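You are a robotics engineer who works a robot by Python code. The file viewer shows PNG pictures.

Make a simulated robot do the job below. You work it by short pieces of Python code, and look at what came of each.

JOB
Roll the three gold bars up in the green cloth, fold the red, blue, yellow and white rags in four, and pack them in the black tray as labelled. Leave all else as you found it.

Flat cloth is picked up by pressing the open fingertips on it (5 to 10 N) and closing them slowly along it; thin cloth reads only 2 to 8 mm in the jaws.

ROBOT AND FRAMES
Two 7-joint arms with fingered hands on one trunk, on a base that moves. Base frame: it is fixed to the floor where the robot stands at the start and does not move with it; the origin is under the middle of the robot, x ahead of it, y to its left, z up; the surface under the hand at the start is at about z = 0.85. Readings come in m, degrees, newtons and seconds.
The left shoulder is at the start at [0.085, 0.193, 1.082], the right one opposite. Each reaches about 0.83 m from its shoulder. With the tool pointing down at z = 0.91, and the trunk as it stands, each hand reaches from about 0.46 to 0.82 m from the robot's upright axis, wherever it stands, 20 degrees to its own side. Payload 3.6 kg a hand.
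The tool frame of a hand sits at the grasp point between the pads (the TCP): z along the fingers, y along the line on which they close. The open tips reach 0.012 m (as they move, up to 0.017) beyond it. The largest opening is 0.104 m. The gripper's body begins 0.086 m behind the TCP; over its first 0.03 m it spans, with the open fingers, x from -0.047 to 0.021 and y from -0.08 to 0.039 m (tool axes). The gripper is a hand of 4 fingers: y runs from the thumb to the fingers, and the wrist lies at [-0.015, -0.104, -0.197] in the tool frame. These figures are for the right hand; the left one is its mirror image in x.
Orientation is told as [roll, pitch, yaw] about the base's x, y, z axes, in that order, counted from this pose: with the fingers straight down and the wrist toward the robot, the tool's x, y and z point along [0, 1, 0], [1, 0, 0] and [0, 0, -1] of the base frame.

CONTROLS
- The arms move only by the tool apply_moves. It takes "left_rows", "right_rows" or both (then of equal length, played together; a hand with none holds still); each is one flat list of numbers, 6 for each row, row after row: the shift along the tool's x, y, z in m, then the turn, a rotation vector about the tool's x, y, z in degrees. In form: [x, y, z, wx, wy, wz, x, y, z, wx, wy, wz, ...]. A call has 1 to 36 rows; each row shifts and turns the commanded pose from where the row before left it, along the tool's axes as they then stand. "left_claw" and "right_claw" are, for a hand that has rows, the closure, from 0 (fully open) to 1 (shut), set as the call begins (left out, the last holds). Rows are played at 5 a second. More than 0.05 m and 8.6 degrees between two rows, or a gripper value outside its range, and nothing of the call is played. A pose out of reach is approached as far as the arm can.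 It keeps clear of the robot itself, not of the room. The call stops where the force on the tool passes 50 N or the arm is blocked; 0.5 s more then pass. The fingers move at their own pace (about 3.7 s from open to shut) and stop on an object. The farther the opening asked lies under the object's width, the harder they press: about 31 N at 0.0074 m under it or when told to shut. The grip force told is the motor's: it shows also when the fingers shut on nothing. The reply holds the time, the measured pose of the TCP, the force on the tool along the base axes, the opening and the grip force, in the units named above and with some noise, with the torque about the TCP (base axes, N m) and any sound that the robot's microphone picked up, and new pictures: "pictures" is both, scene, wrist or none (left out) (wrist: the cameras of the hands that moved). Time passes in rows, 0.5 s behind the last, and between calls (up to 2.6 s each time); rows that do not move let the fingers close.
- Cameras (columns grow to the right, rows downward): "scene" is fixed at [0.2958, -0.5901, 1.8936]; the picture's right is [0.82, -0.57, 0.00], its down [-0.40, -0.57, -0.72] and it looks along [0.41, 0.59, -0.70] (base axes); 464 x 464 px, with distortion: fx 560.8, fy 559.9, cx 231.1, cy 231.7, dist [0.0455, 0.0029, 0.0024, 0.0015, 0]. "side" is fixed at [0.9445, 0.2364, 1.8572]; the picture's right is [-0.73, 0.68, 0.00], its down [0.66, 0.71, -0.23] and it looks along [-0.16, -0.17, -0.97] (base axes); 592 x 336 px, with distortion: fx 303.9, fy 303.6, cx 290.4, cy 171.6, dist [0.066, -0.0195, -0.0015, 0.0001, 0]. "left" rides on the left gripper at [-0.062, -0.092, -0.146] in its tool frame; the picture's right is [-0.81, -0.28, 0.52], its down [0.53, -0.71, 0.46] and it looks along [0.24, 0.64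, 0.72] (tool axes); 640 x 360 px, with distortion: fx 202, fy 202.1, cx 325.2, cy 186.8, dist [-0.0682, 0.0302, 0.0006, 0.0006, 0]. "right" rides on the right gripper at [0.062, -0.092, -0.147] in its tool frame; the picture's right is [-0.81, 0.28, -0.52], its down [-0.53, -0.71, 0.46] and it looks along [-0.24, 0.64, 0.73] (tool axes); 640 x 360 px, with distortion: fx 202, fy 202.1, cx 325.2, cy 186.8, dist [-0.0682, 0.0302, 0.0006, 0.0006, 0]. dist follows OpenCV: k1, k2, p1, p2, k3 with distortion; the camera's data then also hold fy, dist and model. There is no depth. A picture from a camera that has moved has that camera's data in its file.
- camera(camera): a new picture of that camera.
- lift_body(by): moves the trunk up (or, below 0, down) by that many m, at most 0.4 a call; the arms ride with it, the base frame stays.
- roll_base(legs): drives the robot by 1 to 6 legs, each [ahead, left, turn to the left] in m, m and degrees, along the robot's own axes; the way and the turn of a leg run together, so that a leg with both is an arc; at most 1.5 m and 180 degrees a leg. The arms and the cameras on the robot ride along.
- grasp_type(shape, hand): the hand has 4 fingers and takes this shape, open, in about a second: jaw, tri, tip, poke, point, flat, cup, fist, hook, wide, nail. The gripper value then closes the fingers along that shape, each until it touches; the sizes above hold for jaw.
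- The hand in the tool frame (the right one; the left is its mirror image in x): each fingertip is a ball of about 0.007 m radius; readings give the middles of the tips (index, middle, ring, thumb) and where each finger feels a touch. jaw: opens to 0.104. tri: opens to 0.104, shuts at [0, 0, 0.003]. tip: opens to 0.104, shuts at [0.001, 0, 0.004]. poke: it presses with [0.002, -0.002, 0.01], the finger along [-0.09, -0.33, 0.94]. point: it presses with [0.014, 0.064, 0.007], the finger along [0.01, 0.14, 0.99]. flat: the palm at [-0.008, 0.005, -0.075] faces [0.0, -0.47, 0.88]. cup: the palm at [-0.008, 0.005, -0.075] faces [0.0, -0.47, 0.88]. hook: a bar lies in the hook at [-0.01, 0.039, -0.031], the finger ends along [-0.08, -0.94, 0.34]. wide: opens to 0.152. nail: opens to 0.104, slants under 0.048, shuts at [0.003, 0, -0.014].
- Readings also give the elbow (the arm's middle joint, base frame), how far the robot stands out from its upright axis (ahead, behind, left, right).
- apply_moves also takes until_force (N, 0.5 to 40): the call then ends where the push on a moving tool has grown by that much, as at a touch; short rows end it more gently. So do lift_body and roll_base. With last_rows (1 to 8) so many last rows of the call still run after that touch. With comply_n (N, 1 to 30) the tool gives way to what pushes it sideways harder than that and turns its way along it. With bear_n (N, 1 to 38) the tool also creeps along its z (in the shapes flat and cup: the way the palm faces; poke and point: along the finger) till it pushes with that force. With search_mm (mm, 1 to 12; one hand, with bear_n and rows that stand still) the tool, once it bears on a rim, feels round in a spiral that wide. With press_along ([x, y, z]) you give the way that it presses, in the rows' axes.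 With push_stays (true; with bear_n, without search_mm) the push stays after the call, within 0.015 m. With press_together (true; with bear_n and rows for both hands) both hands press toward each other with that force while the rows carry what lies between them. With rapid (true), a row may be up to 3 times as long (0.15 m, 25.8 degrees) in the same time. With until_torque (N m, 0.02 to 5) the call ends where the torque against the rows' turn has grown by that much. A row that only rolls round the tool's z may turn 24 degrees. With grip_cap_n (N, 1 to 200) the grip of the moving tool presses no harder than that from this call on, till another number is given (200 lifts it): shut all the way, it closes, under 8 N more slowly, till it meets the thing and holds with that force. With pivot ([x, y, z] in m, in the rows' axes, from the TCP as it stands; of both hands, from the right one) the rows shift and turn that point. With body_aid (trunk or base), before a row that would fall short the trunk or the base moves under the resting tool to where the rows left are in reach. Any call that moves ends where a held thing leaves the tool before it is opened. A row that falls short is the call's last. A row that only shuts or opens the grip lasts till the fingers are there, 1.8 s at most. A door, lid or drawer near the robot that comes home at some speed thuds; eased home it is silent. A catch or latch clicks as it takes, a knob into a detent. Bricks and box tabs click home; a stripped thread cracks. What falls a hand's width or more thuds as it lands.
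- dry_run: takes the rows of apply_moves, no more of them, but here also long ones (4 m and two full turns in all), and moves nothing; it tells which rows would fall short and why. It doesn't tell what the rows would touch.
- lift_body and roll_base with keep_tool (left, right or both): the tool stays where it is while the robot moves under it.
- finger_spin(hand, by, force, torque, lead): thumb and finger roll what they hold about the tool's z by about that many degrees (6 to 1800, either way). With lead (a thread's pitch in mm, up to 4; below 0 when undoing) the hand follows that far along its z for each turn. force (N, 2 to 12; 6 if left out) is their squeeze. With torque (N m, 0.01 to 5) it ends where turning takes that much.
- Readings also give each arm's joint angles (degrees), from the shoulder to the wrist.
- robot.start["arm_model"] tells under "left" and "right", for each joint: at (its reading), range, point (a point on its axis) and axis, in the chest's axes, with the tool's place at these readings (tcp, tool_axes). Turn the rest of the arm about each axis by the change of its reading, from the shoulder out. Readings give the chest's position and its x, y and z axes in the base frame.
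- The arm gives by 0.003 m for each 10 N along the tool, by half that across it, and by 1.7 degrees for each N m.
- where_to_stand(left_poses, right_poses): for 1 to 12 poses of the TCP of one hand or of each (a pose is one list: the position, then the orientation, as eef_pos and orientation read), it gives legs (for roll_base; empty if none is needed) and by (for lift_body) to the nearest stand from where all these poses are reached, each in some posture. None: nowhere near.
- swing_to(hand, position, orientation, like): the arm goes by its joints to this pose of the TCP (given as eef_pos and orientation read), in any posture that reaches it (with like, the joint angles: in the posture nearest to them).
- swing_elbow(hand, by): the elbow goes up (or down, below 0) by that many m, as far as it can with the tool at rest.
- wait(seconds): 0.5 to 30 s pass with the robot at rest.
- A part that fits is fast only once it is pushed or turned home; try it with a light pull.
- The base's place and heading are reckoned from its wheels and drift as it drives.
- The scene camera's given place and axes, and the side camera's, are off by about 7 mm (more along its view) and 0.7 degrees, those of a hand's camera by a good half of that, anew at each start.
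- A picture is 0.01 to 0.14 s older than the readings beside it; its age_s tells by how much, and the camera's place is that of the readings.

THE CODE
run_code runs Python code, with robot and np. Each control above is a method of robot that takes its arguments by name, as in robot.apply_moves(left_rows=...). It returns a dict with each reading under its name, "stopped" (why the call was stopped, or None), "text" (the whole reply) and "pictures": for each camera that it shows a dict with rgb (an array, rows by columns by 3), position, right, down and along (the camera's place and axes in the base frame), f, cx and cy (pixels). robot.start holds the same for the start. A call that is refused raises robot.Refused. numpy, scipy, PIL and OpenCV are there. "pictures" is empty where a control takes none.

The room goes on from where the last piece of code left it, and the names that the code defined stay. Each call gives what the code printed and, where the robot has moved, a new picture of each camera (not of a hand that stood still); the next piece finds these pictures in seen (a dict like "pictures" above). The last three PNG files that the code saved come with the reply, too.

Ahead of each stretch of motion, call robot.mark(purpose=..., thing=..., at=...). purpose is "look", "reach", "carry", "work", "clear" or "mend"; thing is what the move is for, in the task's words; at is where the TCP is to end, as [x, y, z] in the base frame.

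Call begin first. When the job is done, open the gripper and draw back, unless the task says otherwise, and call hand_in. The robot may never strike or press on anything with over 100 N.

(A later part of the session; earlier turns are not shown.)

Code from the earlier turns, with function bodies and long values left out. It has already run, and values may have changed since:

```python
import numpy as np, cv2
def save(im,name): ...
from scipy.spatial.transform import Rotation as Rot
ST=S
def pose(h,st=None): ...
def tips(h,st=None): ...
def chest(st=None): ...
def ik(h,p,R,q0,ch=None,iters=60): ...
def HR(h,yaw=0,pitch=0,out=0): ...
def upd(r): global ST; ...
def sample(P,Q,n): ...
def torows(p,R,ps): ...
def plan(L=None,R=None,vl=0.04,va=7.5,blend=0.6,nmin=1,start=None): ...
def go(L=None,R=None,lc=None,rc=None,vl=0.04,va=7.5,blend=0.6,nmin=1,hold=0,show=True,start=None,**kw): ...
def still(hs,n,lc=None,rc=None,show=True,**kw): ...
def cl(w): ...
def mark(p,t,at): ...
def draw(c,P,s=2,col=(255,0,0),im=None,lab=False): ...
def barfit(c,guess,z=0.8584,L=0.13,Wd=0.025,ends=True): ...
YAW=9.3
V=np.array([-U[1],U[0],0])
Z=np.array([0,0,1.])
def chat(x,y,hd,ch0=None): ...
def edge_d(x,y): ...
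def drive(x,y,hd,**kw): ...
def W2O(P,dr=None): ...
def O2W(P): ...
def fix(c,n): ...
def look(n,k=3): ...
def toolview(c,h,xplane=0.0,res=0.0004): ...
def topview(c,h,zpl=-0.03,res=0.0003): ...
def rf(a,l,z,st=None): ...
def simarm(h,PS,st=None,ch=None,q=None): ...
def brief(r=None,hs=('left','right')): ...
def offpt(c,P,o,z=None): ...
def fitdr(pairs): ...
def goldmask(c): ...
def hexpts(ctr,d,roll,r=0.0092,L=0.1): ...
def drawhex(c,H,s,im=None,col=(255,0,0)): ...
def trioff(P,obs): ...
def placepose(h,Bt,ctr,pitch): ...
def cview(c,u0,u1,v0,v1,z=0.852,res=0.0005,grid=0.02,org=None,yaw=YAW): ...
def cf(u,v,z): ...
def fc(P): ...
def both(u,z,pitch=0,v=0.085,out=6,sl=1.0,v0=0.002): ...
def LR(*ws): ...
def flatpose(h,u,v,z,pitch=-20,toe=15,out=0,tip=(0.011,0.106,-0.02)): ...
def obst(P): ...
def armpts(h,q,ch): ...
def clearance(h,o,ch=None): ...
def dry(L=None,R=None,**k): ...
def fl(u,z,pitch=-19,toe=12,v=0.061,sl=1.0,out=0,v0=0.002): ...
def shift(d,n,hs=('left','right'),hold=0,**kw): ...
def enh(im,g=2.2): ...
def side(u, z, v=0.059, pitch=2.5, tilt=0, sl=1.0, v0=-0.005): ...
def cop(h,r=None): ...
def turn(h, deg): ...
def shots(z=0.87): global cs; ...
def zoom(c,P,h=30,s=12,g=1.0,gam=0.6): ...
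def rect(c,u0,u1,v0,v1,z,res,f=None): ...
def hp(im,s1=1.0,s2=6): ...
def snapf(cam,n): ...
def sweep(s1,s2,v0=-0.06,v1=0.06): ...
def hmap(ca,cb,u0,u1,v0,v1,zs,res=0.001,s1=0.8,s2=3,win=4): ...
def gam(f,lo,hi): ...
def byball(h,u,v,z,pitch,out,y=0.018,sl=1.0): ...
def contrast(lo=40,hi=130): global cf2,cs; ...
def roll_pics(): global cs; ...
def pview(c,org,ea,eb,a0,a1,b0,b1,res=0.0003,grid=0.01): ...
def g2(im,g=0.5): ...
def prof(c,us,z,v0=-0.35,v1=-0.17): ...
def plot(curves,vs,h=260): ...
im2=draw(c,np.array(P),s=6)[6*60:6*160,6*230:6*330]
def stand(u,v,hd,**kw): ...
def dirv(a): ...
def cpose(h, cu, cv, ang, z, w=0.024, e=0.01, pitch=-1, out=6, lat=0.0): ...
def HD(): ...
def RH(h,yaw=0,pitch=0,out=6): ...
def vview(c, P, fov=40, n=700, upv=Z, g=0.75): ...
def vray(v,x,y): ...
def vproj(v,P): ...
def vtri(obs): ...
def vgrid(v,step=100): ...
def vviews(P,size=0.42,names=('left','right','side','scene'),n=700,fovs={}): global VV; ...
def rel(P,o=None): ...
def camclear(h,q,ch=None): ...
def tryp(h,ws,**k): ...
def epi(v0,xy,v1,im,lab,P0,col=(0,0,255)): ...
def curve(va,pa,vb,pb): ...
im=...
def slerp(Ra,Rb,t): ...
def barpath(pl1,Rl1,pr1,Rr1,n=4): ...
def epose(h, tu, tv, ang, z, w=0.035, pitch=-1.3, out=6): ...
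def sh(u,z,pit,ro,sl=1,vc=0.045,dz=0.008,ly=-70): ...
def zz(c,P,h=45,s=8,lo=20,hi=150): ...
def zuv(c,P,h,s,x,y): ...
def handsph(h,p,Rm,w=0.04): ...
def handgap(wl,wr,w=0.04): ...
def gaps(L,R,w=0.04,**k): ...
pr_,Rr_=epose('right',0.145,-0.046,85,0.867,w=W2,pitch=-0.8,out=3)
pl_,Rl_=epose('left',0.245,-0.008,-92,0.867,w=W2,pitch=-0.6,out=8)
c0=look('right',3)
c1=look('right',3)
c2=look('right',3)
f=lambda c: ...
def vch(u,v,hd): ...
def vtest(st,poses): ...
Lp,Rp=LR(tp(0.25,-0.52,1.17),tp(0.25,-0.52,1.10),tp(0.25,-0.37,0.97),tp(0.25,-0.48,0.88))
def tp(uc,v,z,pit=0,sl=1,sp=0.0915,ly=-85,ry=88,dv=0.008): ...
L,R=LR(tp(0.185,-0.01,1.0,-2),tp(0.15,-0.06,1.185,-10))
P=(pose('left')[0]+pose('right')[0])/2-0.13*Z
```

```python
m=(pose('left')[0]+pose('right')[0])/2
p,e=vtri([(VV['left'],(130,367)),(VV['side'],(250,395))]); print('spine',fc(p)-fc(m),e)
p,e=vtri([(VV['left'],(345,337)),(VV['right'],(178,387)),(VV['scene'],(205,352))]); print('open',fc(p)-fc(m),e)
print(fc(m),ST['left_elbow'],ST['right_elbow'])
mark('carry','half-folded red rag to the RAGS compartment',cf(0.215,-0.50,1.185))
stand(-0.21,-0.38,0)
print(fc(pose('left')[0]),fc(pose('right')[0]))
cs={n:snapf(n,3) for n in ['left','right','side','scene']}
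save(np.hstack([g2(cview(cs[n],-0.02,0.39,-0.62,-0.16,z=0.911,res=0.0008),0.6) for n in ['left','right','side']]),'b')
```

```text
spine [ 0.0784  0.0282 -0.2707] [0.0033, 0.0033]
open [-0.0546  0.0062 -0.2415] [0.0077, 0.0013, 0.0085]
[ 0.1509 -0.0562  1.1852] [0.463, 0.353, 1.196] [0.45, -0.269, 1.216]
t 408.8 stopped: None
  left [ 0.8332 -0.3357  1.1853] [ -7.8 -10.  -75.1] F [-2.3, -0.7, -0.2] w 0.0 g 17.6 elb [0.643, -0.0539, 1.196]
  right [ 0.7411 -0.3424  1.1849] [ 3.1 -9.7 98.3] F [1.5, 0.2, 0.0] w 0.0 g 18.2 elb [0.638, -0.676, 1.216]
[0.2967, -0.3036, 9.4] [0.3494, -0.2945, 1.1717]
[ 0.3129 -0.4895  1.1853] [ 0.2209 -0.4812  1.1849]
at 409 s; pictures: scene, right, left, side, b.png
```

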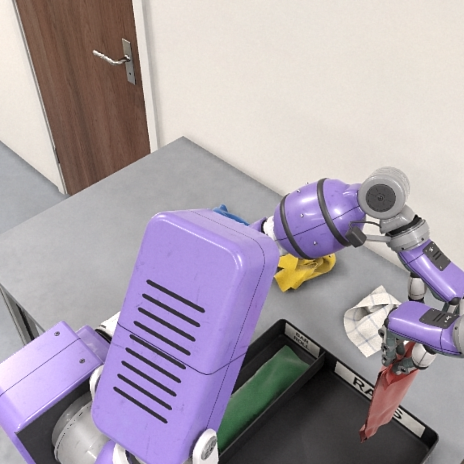

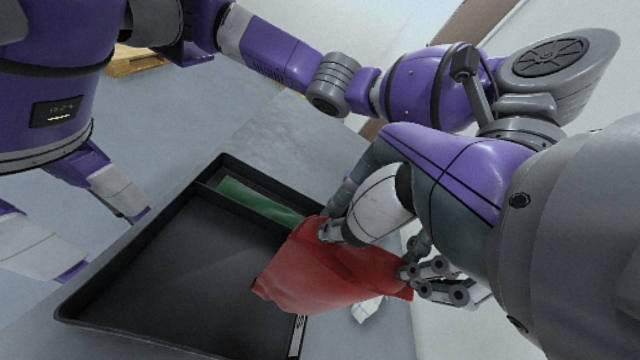

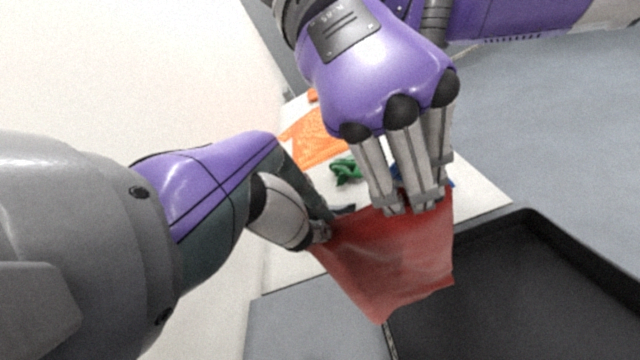

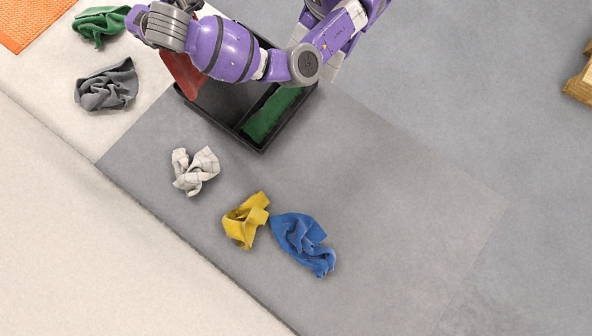

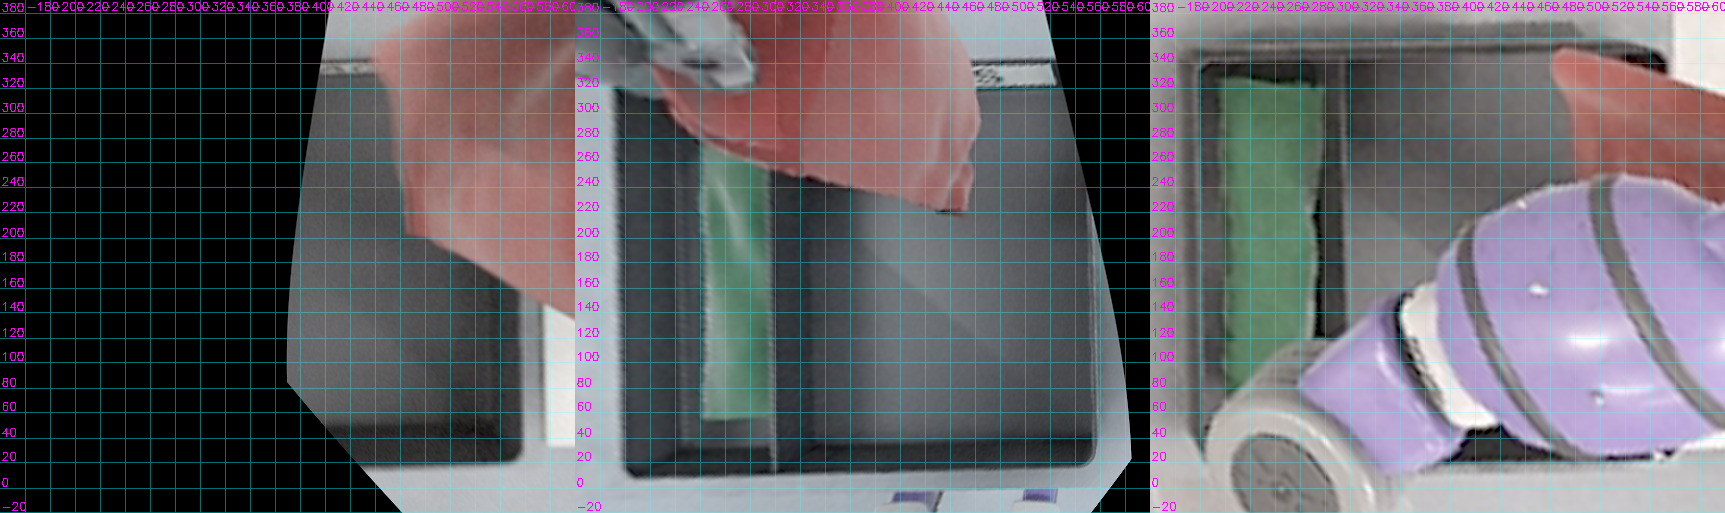

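```python
k=dict(sp=0.0905)
L,R=LR(tp(0.24,-0.545,1.15,-8,**k),tp(0.24,-0.548,1.105,-6,**k),tp(0.24,-0.515,1.075,-5,**k),tp(0.24,-0.42,1.0,-2,**k),tp(0.24,-0.355,0.97,0,**k))
print(gaps(L,R,0.0),tryp('left',L),tryp('right',R))
mark('work','lower half of the red strip laid in the RAGS compartment',R[-1][0])
if dry(L=L,R=R,vl=0.018):
    go(L=L,R=R,vl=0.018)
cs={n:snapf(n,4) for n in ['left','right','side','scene']}
save(np.hstack([g2(cview(cs[n],0.12,0.36,-0.60,-0.30,z=0.857,res=0.0006),0.7) for n in ['right','side','scene']]),'b')
```

```text
(np.float64(0.017), 18, 14) ('err 0.0000 0.0', array([ 96.,  28., -56.,  90.,  94., -83., -27.]), 'elb', array([0.34, 0.32, 1.07]), 'cam', np.float64(0.028), (np.float64(0.141), 'bulb', 'tray', 11)) ('err 0.0000 0.0', array([116.,  37., -87., 115.,  99., -57., -12.]), 'elb', array([ 0.34, -0.36,  1.15]), 'cam', np.float64(0.022), (np.float64(0.168), 'j7', 'tray', 11))
23 rows: every row is in reach
   left low elbow [0.581 0.069 1.068] end q [ 96.  28. -56.  90.  94. -83. -27.] err 0.0003 clear (np.float64(0.141), 'bulb', 'tray', 22)
   right low elbow [ 0.688 -0.6    1.153] end q [116.  37. -87. 115.  99. -57. -12.] err 0.0001 clear (np.float64(0.168), 'j7', 'tray', 22)
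   arm to arm (np.float64(0.086), 'cam', 'j7', 21)
t 414.4 stopped: None
  left [ 0.7841 -0.2078  0.9703] [ -8.1  -0.2 -75.6] F [-0.3, -0.5, 0.3] w 0.0 g 17.6 elb [0.58, 0.069, 1.068]
  right [ 0.6938 -0.2148  0.9701] [ 3.   0.1 97.4] F [0.1, 0.2, 0.1] w 0.0 g 18.2 elb [0.689, -0.6, 1.151]
at 414 s; pictures: scene, right, left, side, b.png
```

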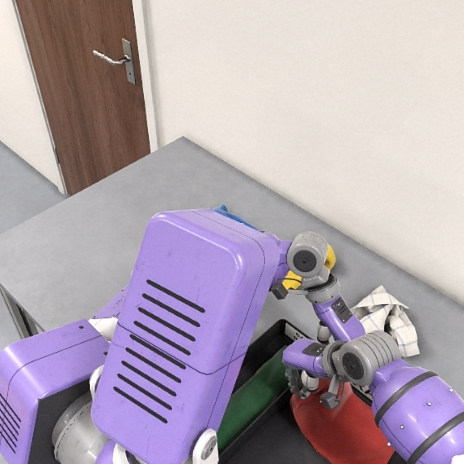

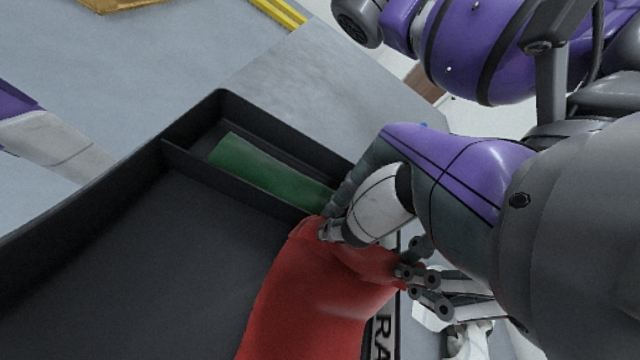

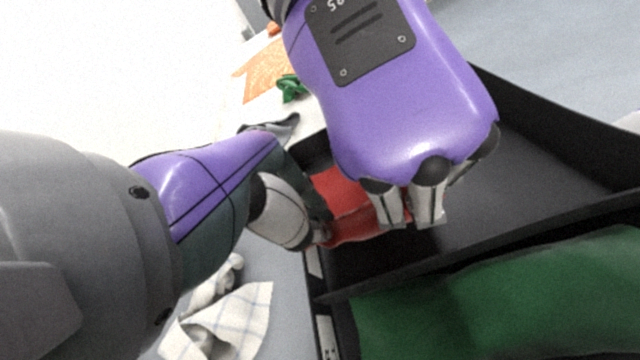

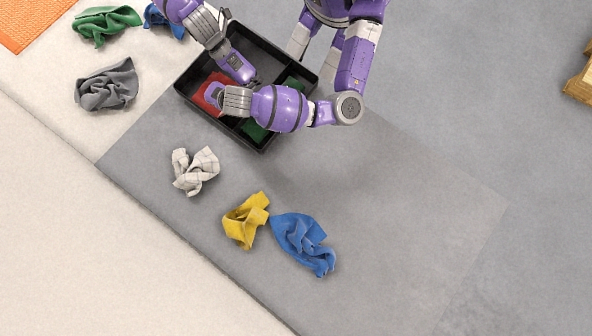

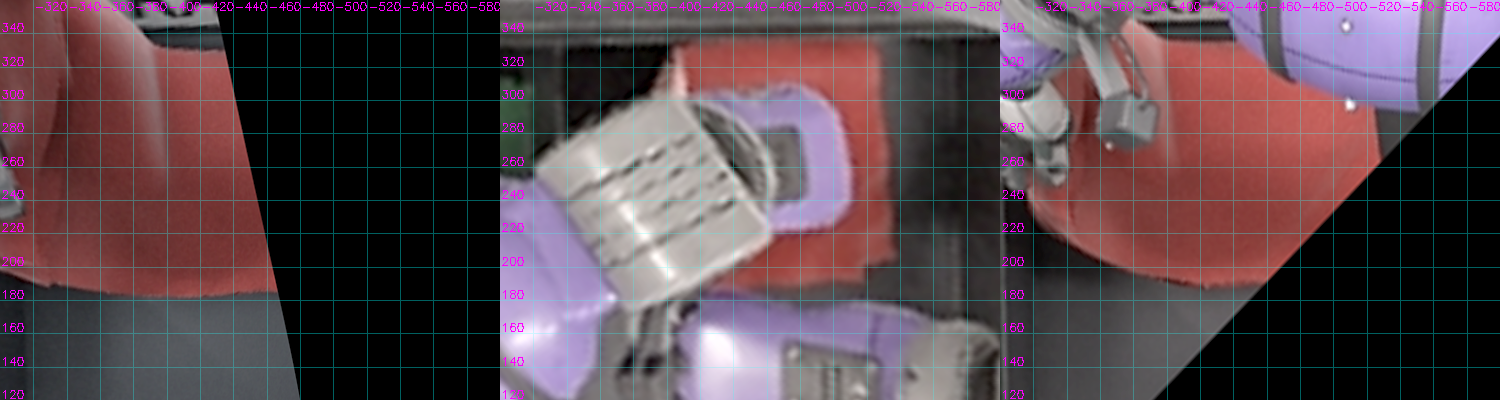

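```python
import inspect
print(pose('left')[0], pose('right')[0])
```

```text
[ 0.7841 -0.2078  0.9703] [ 0.6938 -0.2148  0.9701]
at 414 s; pictures: none, as the robot has not moved
```

```python
cs={n:look(n) for n in ['scene','side','left','right']}
a=cview(cs['side'],-0.02,0.40,-0.62,-0.16,z=0.87,res=0.0007)
save(np.hstack([cv2.resize(cs['scene']['rgb'],(600,600)),a[:600,:]]) if a.shape[0]>=600 else a,'a.png')
save(np.vstack([cs['left']['rgb'],cs['right']['rgb']]),'b.png')
print(fc(pose('left')[0]),fc(pose('right')[0]))
brief()
```

```text
[ 0.2851 -0.3553  0.9703] [ 0.1949 -0.3477  0.9701]
t 414.4 stopped: None
  left [ 0.7841 -0.2078  0.9703] [ -8.1  -0.2 -75.6] F [-0.3, -0.5, 0.3] w 0.0 g 17.6 elb [0.58, 0.069, 1.068]
  right [ 0.6938 -0.2148  0.9701] [ 3.   0.1 97.4] F [0.1, 0.2, 0.1] w 0.0 g 18.2 elb [0.689, -0.6, 1.151]
at 414 s; pictures: a.png.png, b.png.png
```

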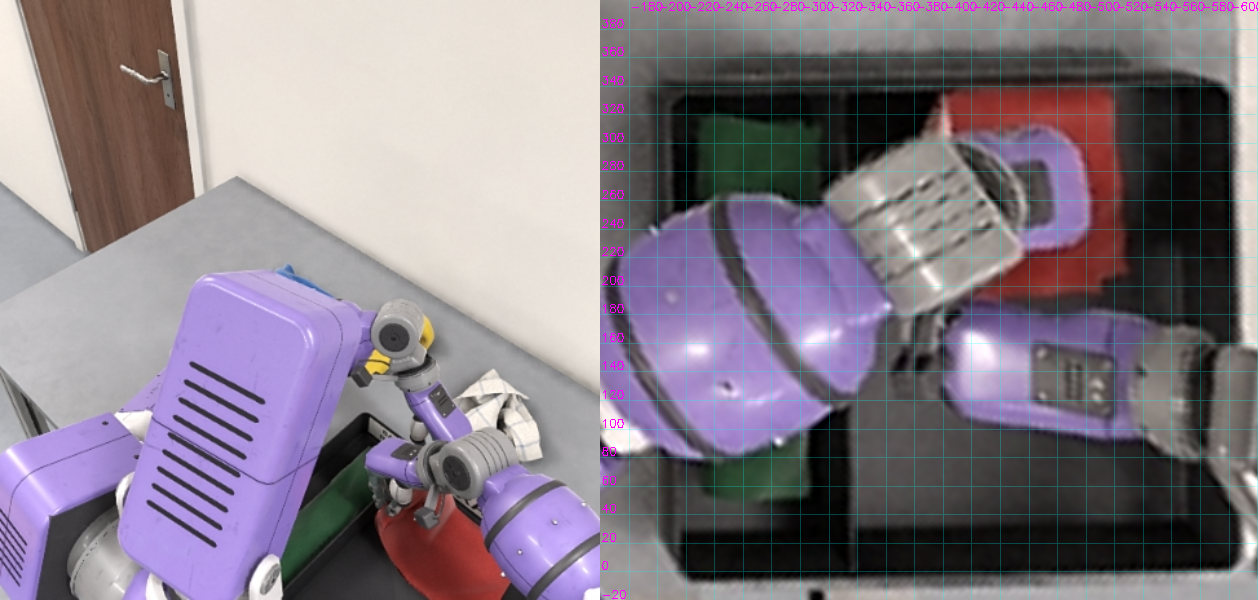

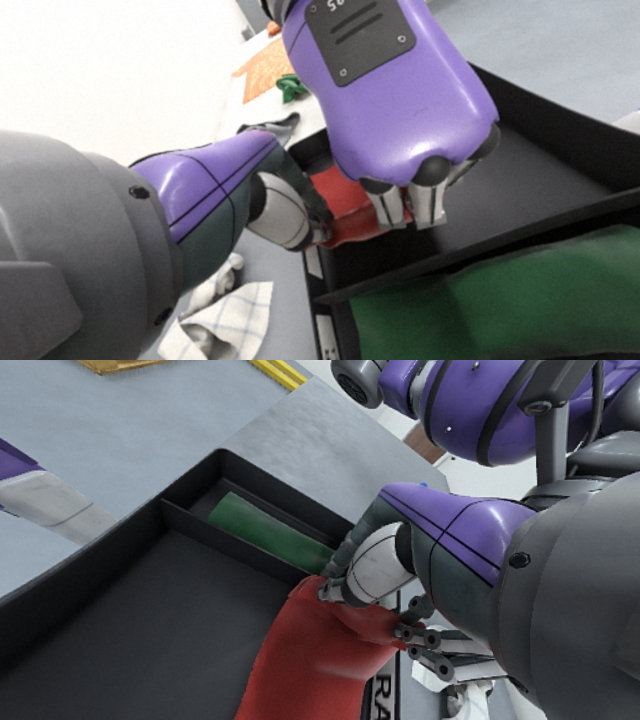

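```python
L,R=LR(tp(0.242,-0.40,0.95,sp=0.0905),tp(0.242,-0.445,0.915,sp=0.0905),tp(0.242,-0.468,0.885,sp=0.0905))
ok=dry(L,R); print(ok,gaps(L,R,0.0))
if ok:
    mark('work','red rag',L[-1][0])
    r=go(L,R,vl=0.02,hold=1)
    cs={n:look(n) for n in ['side','left','right']}
    save(cview(cs['side'],-0.02,0.40,-0.62,-0.16,z=0.87,res=0.0007),'a')
    save(np.vstack([cs['left']['rgb'],cs['right']['rgb']]),'b')
```

```text
7 rows: every row is in reach
   left low elbow [ 0.608 -0.015  1.034] end q [ 92.  12. -64.  78.  84. -72. -27.] err 0.0 clear (np.float64(0.072), 'fore', 'tray', 6)
   right low elbow [ 0.631 -0.687  1.115] end q [105.  55. -89. 116. 101. -54. -34.] err 0.0 clear (np.float64(0.083), 'j7', 'tray', 6)
   arm to arm (np.float64(0.086), 'cam', 'j7', 0)
True (np.float64(0.017), 18, 14)
t 417.2 stopped: None
  left [ 0.8045 -0.3187  0.8842] [ -7.8   0.1 -75.7] F [-0.5, -0.4, 0.5] w 0.0 g 17.3 elb [0.607, -0.016, 1.031]
  right [ 0.7135 -0.3251  0.884 ] [ 3.1  0.1 97.4] F [0.1, 0.3, 0.5] w 0.0 g 17.6 elb [0.631, -0.686, 1.113]
at 417 s; pictures: scene, right, left, side, a.png, b.png
```

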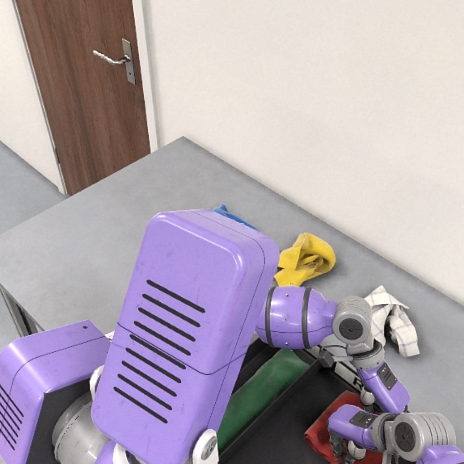

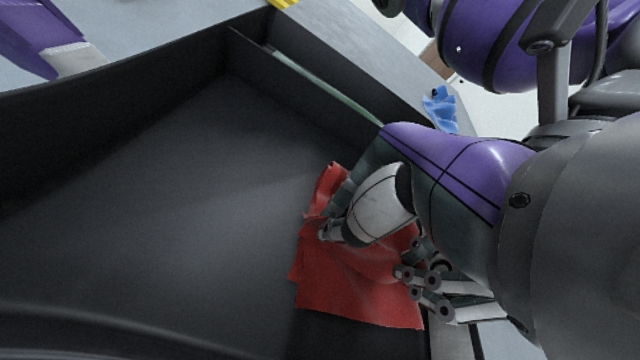

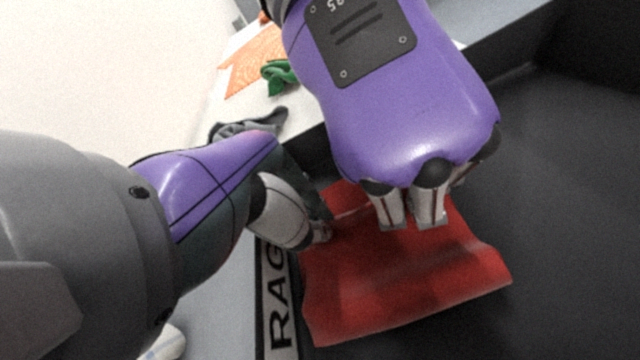

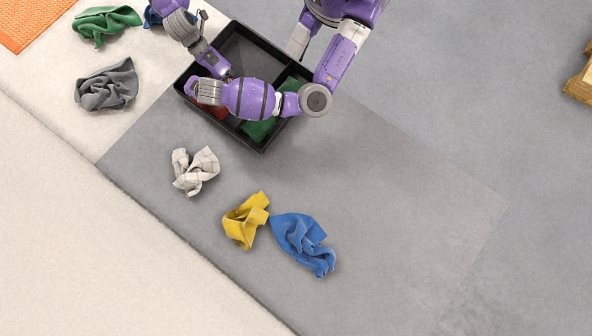

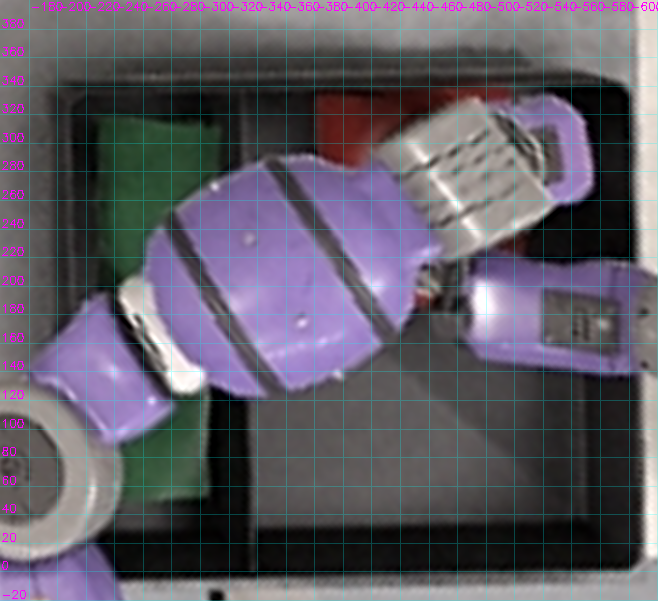

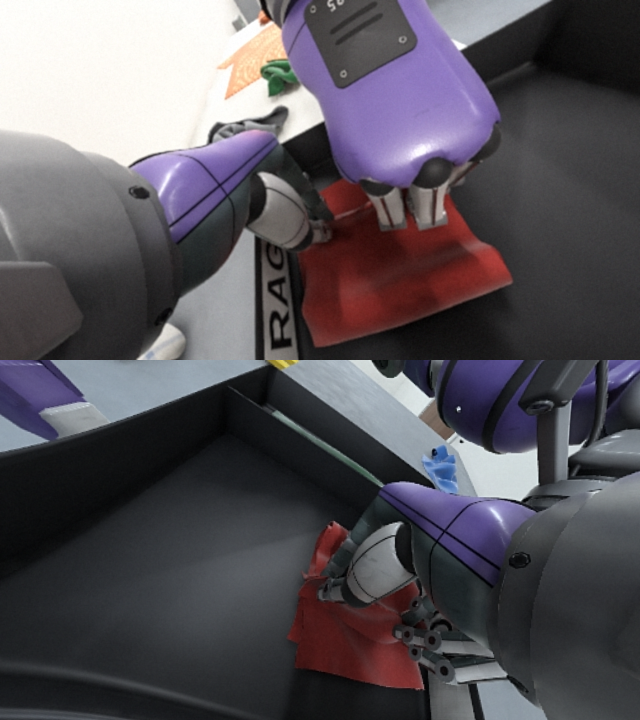

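```python
cs={n:look(n,5) for n in ['left','right']}
a=cview(cs['right'],0.14,0.36,-0.56,-0.32,z=0.857,res=0.0004,grid=0.02)
b=cview(cs['left'],0.14,0.36,-0.56,-0.32,z=0.857,res=0.0004,grid=0.02)
save(np.hstack([gam(a,0.7),gam(b,0.7)]),'a')
im=cs['right']['rgb'][140:345,270:450]; im2=cs['left']['rgb'][160:360,280:530]
save(np.hstack([gam(cv2.resize(im,None,fx=3.5,fy=3.5,interpolation=cv2.INTER_CUBIC),0.7)[:700],gam(cv2.resize(im2,None,fx=3.5,fy=3.5,interpolation=cv2.INTER_CUBIC),0.7)[:700]]),'b')
print(fc(cs['right']['position']),fc(cs['left']['position']))
```

```text
Traceback (most recent call last):
  File "code155", line 4, in <module>
    save(np.hstack([gam(a,0.7),gam(b,0.7)]),'a')
                    ~~~^^^^^^^
TypeError: gam() missing 1 required positional argument: 'hi'
at 417 s; pictures: none, as the robot has not moved
```

```python
def G(im,g=0.7): return (255*(im/255.0)**g).astype(np.uint8)
save(np.hstack([G(a),G(b)]),'a')
im=cs['right']['rgb'][140:345,270:450]; im2=cs['left']['rgb'][160:360,280:530]
save(np.hstack([G(cv2.resize(im,None,fx=3.5,fy=3.5,interpolation=cv2.INTER_CUBIC),0.7)[:700],G(cv2.resize(im2,None,fx=3.5,fy=3.5,interpolation=cv2.INTER_CUBIC),0.7)[:700]]),'b')
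print(fc(cs['right']['position']),fc(cs['left']['position']))
```

```text
[ 0.1395 -0.5532  1.0299] [ 0.2371 -0.3806  1.0361]
at 417 s; pictures: a.png, b.png
```

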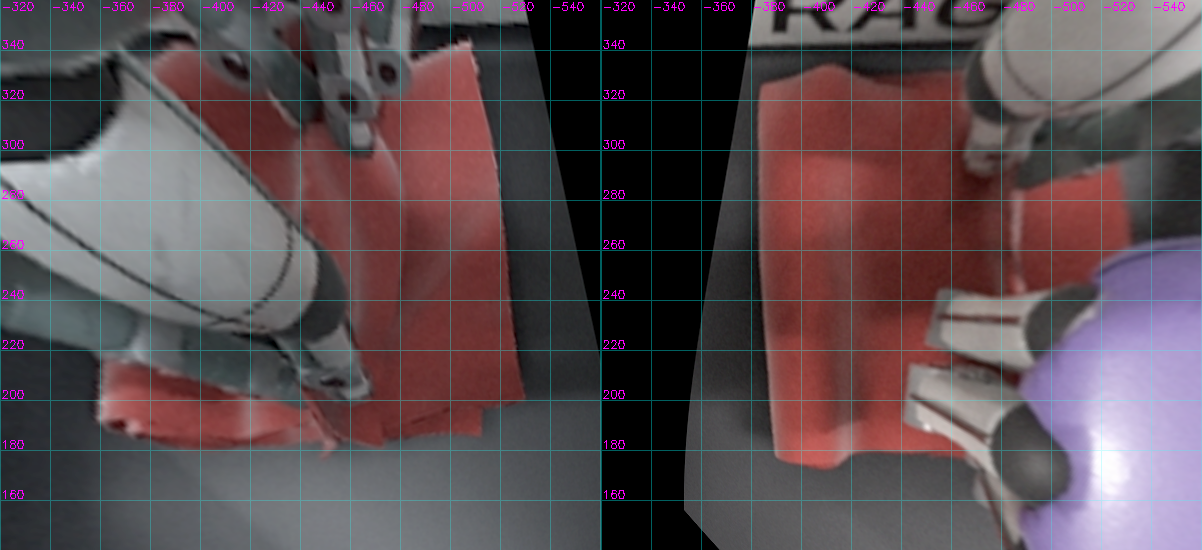

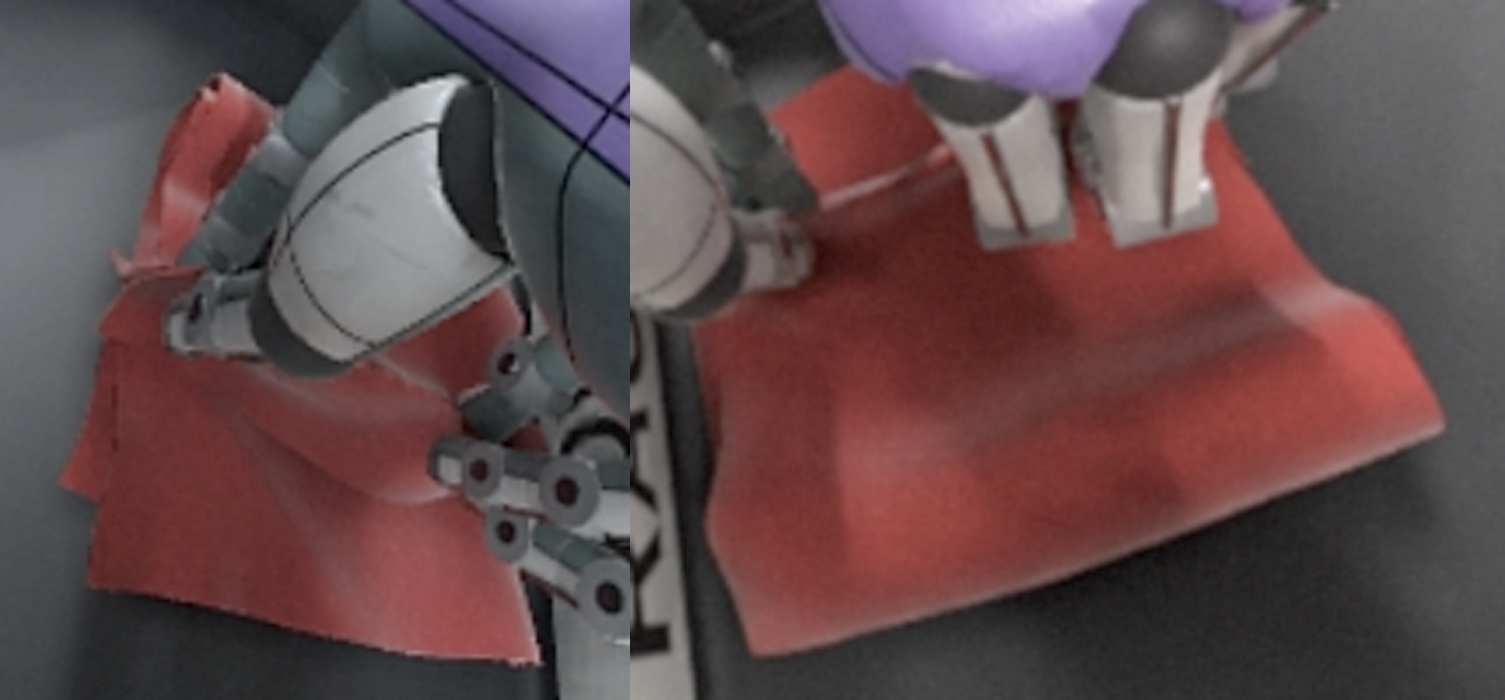

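```python
c=snapf('right',12); f=c['f32'][195:335,280:440]
x=f[...,0]; x=np.clip((x-np.percentile(x,8))/(np.percentile(x,97)-np.percentile(x,8)),0,1)
z=cv2.resize((x*255).astype(np.uint8),None,fx=7,fy=7,interpolation=cv2.INTER_CUBIC)
cla=cv2.createCLAHE(4,(5,5)); z2=cla.apply(z)
save(np.dstack([z2]*3),'a')
save(G(cv2.resize(np.clip(f,0,255).astype(np.uint8),None,fx=7,fy=7,interpolation=cv2.INTER_CUBIC),0.7),'b')
```

```text
at 417 s; pictures: a.png, b.png
```

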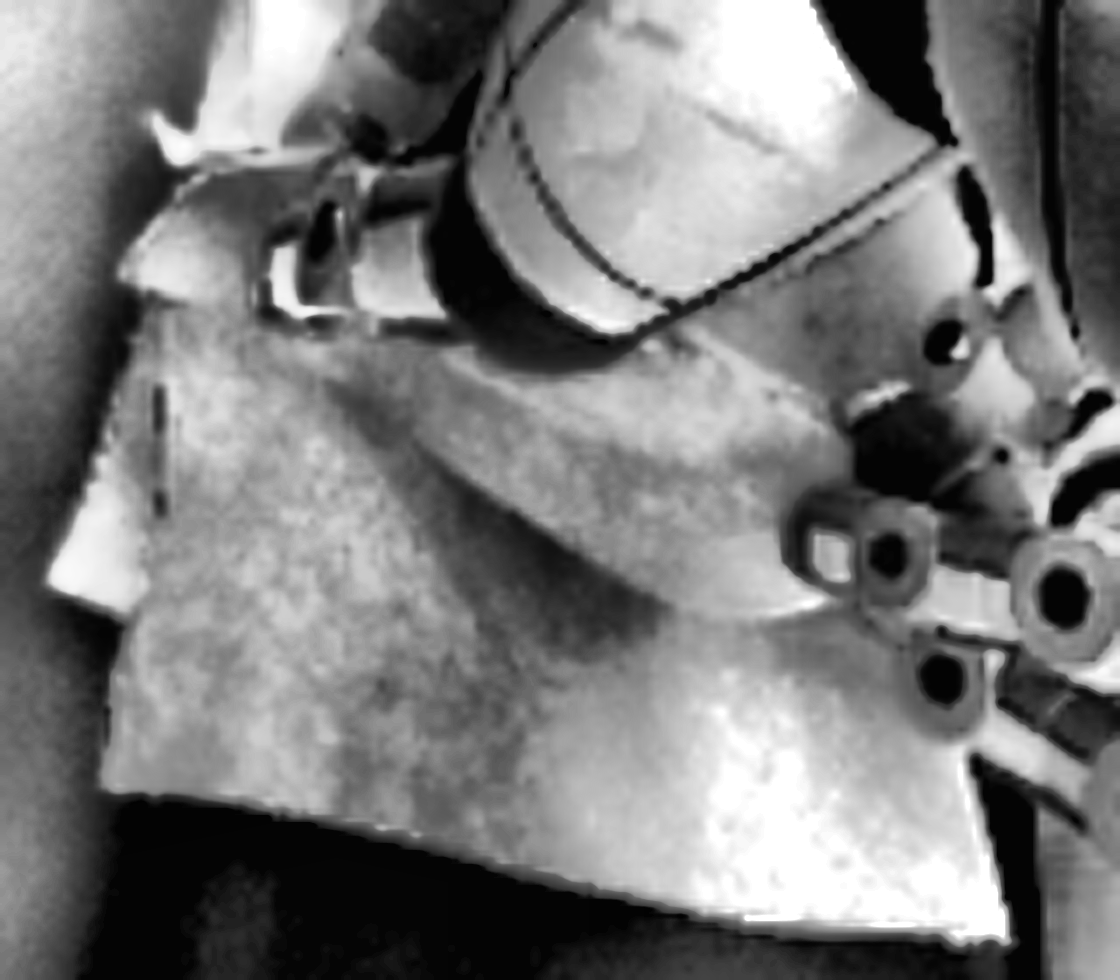

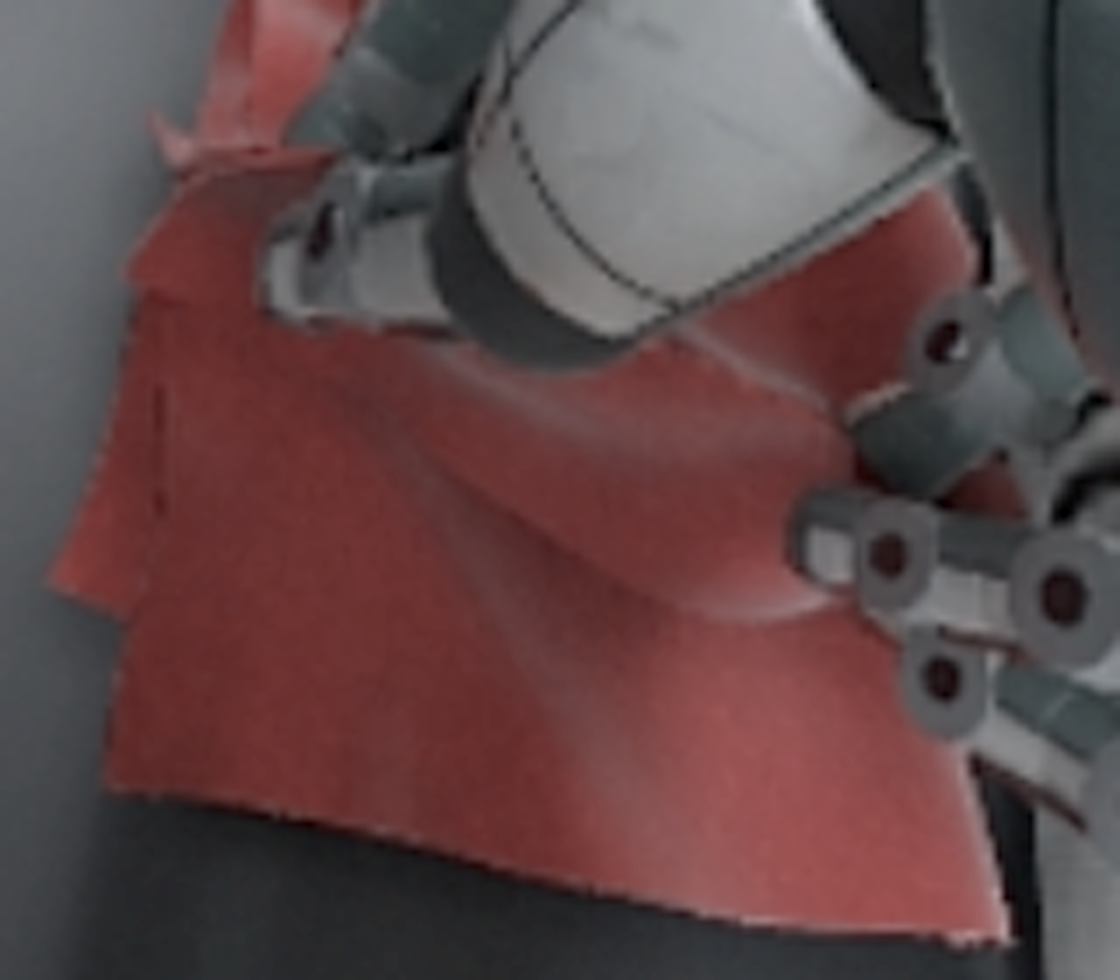

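```python
L,R=LR(tp(0.242,-0.470,0.881,sp=0.0905),tp(0.242,-0.463,0.8775,sp=0.0905))
mark('carry','red rag',L[-1][0])
r=go(L,R,vl=0.006,until_force=4)
print(tips('left')[:,2],tips('right')[:,2])
mark('clear','red rag',L[-1][0])
r=still(('left','right'),10,lc=cl(0.055),rc=cl(0.055))
print(tips('left')[:,2],tips('right')[:,2])
cs={n:look(n,5) for n in ['left','right']}
im=cs['right']['rgb'][140:345,270:450]; im2=cs['left']['rgb'][160:360,280:530]
save(np.hstack([G(cv2.resize(im,None,fx=3.5,fy=3.5,interpolation=cv2.INTER_CUBIC),0.7)[:700],G(cv2.resize(im2,None,fx=3.5,fy=3.5,interpolation=cv2.INTER_CUBIC),0.7)[:700]]),'b')
```

```text
t 418.3 stopped: None
  left [ 0.8032 -0.3134  0.8777] [ -7.8   0.1 -75.6] F [-0.7, -0.3, 1.0] w 0.0 g 17.8 elb [0.604, -0.012, 1.028]
  right [ 0.7132 -0.3209  0.8785] [ 3.   0.1 97.4] F [0.4, 0.0, 0.9] w 0.0 g 18.2 elb [0.634, -0.683, 1.11]
[0.8748 0.873  0.8732 0.875 ] [0.8741 0.8736 0.8774 0.8746]
t 421.3 stopped: None
  left [ 0.8035 -0.3135  0.8775] [ -7.8   0.1 -75.6] F [0.2, -0.2, 0.3] w 0.0543 g 0.0 elb [0.604, -0.012, 1.027]
  right [ 0.7129 -0.3209  0.8784] [ 3.1  0.1 97.4] F [-0.5, -0.3, 0.2] w 0.0554 g 0.0 elb [0.634, -0.683, 1.11]
     left_mean force : [0.1, -0.19, 0.31]
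     right_mean force : [-0.45, -0.27, 0.3]
[0.8741 0.8713 0.8733 0.8752] [0.8748 0.8741 0.8775 0.8759]
at 421 s; pictures: scene, right, left, side, b.png
```

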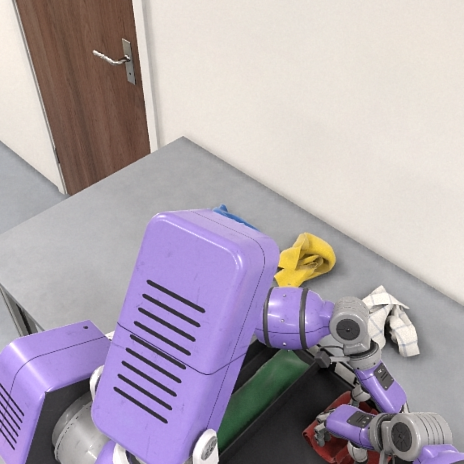

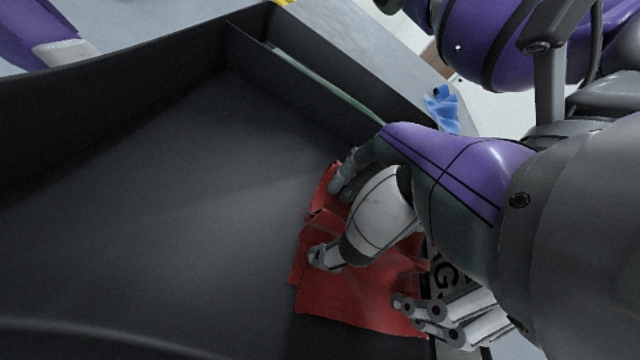

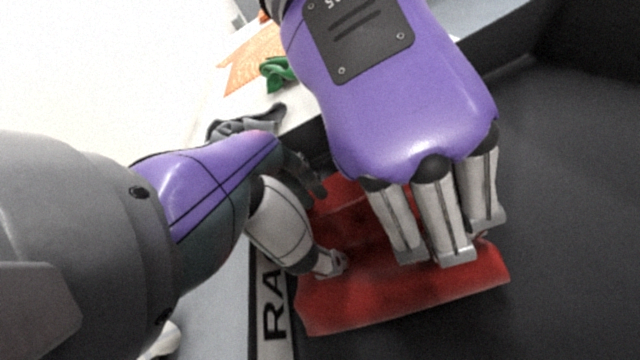

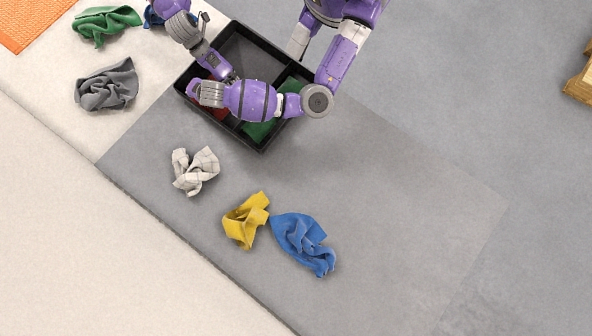

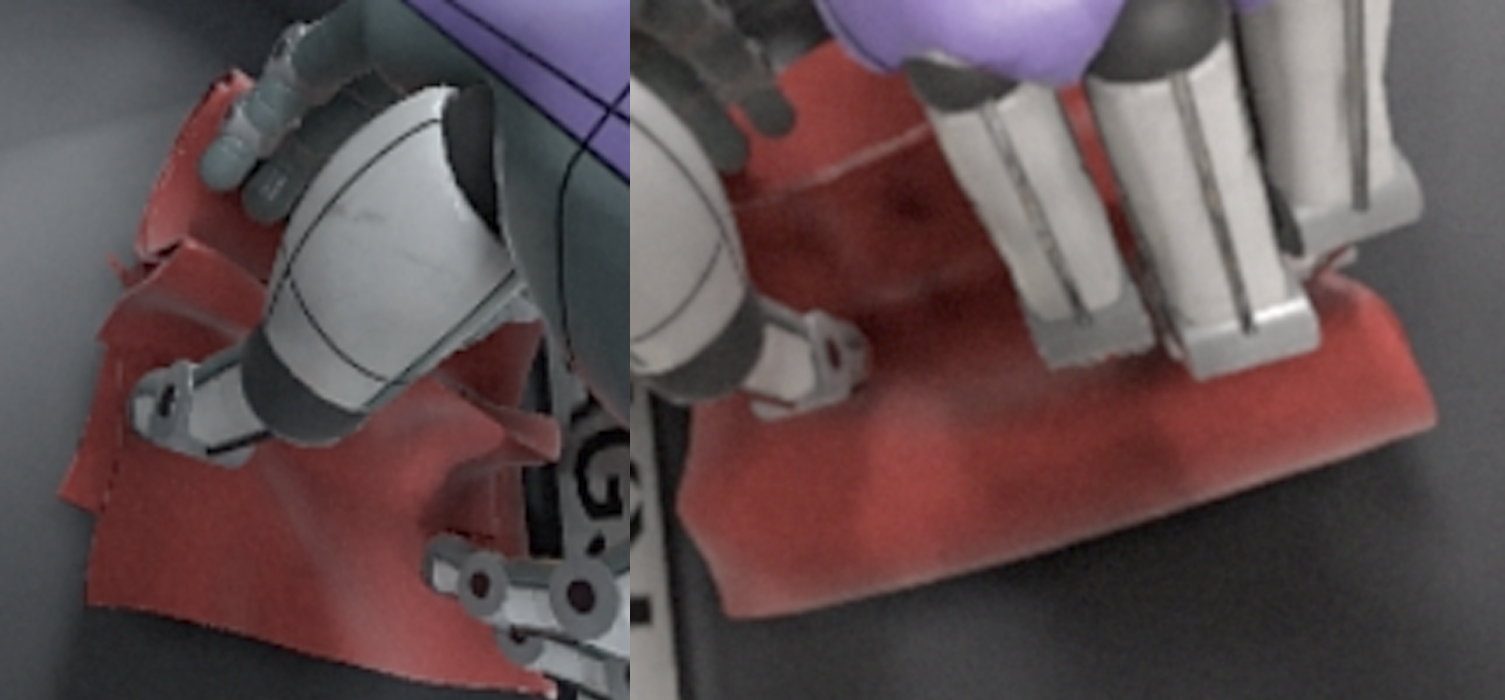

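```python
def TP(h,u,v,z,yaw,pit=0,out=6,sl=1): return (cf(u,v,z),HR(h,YAW+yaw,pit,out),sl)
L=[TP('left',0.287,-0.460,0.908,-85,0,8),TP('left',0.275,-0.40,0.915,-85,-3,7),TP('left',0.258,-0.385,0.905,-85,-6,6)]
R=[TP('right',0.197,-0.457,0.908,88,0,3),TP('right',0.215,-0.475,0.925,45,0,3),TP('right',0.252,-0.478,0.915,-3,-1.3,0)]
print(dry(L,R),gaps(L,R,0.07),gaps(L,R,0.03))
print(handgap(TP('left',0.258,-0.388,0.875,-85,-6,6)[:2],TP('right',0.252,-0.466,0.875,-3,-1.3,0)[:2],0.04))
```

```text
16 rows: every row is in reach
   left low elbow [0.553 0.071 1.018] end q [ 85.  30. -57.  98.  88. -71. -28.] err 0.0002 clear (np.float64(0.064), 'fore', 'tray', 0)
   right low elbow [ 0.634 -0.683  1.11 ] end q [106.  47. -88. 132.  41. -89.  88.] err 0.0 clear (np.float64(0.079), 'j7', 'tray', 0)
   arm to arm (np.float64(0.084), 'cam', 'cam', 15)
True (np.float64(-0.014), 1, 0) (np.float64(-0.007), 2, 2)
(np.float64(0.01), 12, 2)
at 421 s; pictures: scene, side
```

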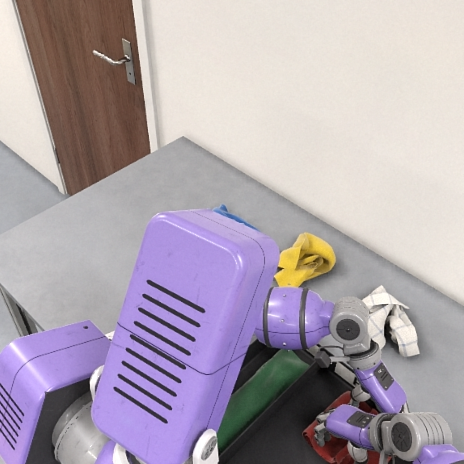

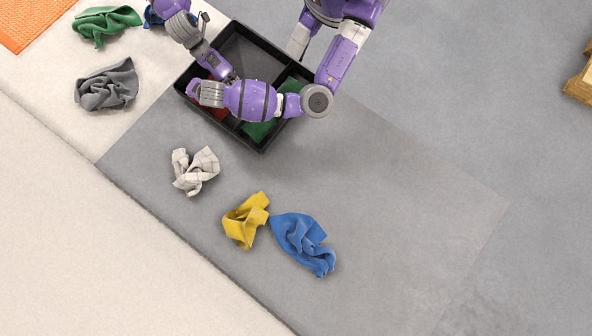

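```python
def hg2(wl,wr,w1,w2):
    a,ra=handsph('left',wl[0],wl[1],w1); b,rb=handsph('right',wr[0],wr[1],w2)
    d=np.linalg.norm(a[:,None]-b[None],axis=-1)-ra[:,None]-rb[None]; i,j=np.unravel_index(d.argmin(),d.shape); return round(float(d.min()),3),int(i),int(j)
def gaps2(L,R,w1,w2,**k):
    rows,PS=plan(L,R,**k); return [hg2(a,b,w1,w2)[0] for a,b in zip(PS['left'],PS['right'])]
L=[TP('left',0.287,-0.460,0.908,-85,0,8),TP('left',0.280,-0.385,0.92,-85,-5,7),TP('left',0.258,-0.378,0.905,-85,-8,6)]
R=[TP('right',0.197,-0.457,0.908,88,0,3),TP('right',0.205,-0.500,0.93,55,0,3),TP('right',0.252,-0.490,0.915,-3,-1.3,2)]
print(dry(L,R)); print(gaps2(L,R,0.02,0.07)); print(gaps2(L,R,0.04,0.06))
print(hg2(TP('left',0.258,-0.388,0.875,-85,-8,6),TP('right',0.252,-0.466,0.875,-3,-1.3,0),0.0,0.08))
print(dry(L+[L[-1]]*2,R+[TP('right',0.252,-0.466,0.878,-3,-1.3,0),TP('right',0.252,-0.515,0.874,-3,-1.3,0)]))
print([ (j['range']) for j in robot.start['arm_model']['right']['joints']] if 'joints' in robot.start['arm_model']['right'] else robot.start['arm_model']['right'].keys())
```

```text
16 rows: every row is in reach
   left low elbow [0.545 0.078 1.014] end q [ 83.  32. -55.  99.  89. -70. -31.] err 0.0002 clear (np.float64(0.064), 'fore', 'tray', 0)
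   right low elbow [ 0.634 -0.683  1.11 ] end q [105.  51. -87. 133.  41. -86.  87.] err 0.0 clear (np.float64(0.079), 'j7', 'tray', 0)
   arm to arm (np.float64(0.086), 'cam', 'j7', 0)
True
[0.017, 0.019, 0.016, 0.01, 0.011, 0.007, -0.003, 0.001, 0.003, 0.005, 0.02, 0.032, 0.043, 0.049, 0.053, 0.053]
[0.017, 0.019, 0.016, 0.011, 0.014, 0.008, -0.002, -0.001, 0.003, 0.002, 0.015, 0.027, 0.037, 0.044, 0.047, 0.047]
(0.024, 12, 3)
19 rows: every row is in reach
   left low elbow [0.545 0.078 1.014] end q [ 83.  32. -55.  99.  89. -70. -31.] err 0.0002 clear (np.float64(0.064), 'fore', 'tray', 0)
   right low elbow [ 0.643 -0.667  1.097] end q [101.  54. -91. 132.  34. -81.  86.] err 0.0003 clear (np.float64(0.072), 'j7', 'tray', 18)
   arm to arm (np.float64(0.086), 'cam', 'j7', 0)
True
dict_keys(['at', 'range', 'point', 'axis', 'slides', 'tcp', 'tool_axes'])
at 421 s; pictures: scene, side
```

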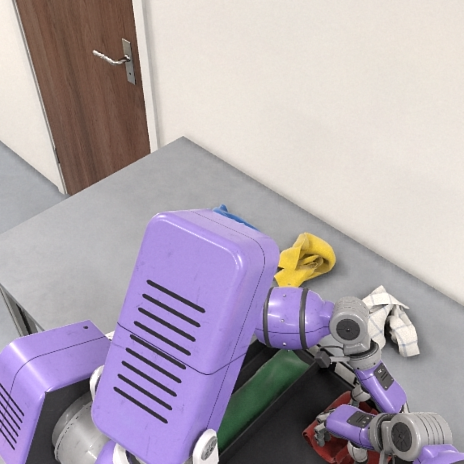

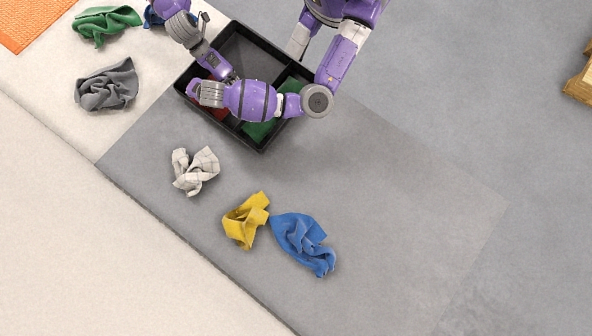

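```python
L=[TP('left',0.287,-0.460,0.908,-85,0,8),TP('left',0.285,-0.385,0.92,-85,-5,7),TP('left',0.270,-0.378,0.915,-85,-8,6),TP('left',0.258,-0.380,0.905,-85,-8,6)]
R=[TP('right',0.194,-0.457,0.908,88,0,3),TP('right',0.182,-0.490,0.93,68,0,3),TP('right',0.215,-0.503,0.93,28,0,3),TP('right',0.252,-0.490,0.915,-3,-1.3,2)]
ok=dry(L,R); g=gaps2(L,R,0.04,0.07); print(g)
if ok and min(g)>0.012:
    mark('mend','red rag',R[-1][0])
    r=go(L,R,lc=cl(0.02),rc=cl(0.08),until_force=None) if False else go(L,R,lc=cl(0.02),rc=cl(0.08),hold=1)
    cs={n:look(n,6) for n in ['left','right','side']}
    a=cview(cs['right'],0.14,0.36,-0.56,-0.32,z=0.862,res=0.0004,grid=0.02)
    b=cview(cs['left'],0.14,0.36,-0.56,-0.32,z=0.862,res=0.0004,grid=0.02)
    save(np.hstack([G(a),G(b)]),'a')
    print(fc(cs['right']['position']),fc(cs['left']['position']))
```

```text
16 rows: every row is in reach
   left low elbow [0.546 0.076 1.014] end q [ 83.  31. -55.  99.  89. -70. -30.] err 0.0002 clear (np.float64(0.064), 'fore', 'tray', 0)
   right low elbow [ 0.634 -0.683  1.11 ] end q [106.  51. -87. 133.  41. -86.  87.] err 0.0 clear (np.float64(0.079), 'j7', 'tray', 0)
   arm to arm (np.float64(0.086), 'cam', 'j7', 0)
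[0.018, 0.021, 0.024, 0.023, 0.027, 0.023, 0.01, 0.007, 0.014, 0.015, 0.023, 0.032, 0.039, 0.043, 0.046, 0.046]
at 421 s; pictures: scene, side
```

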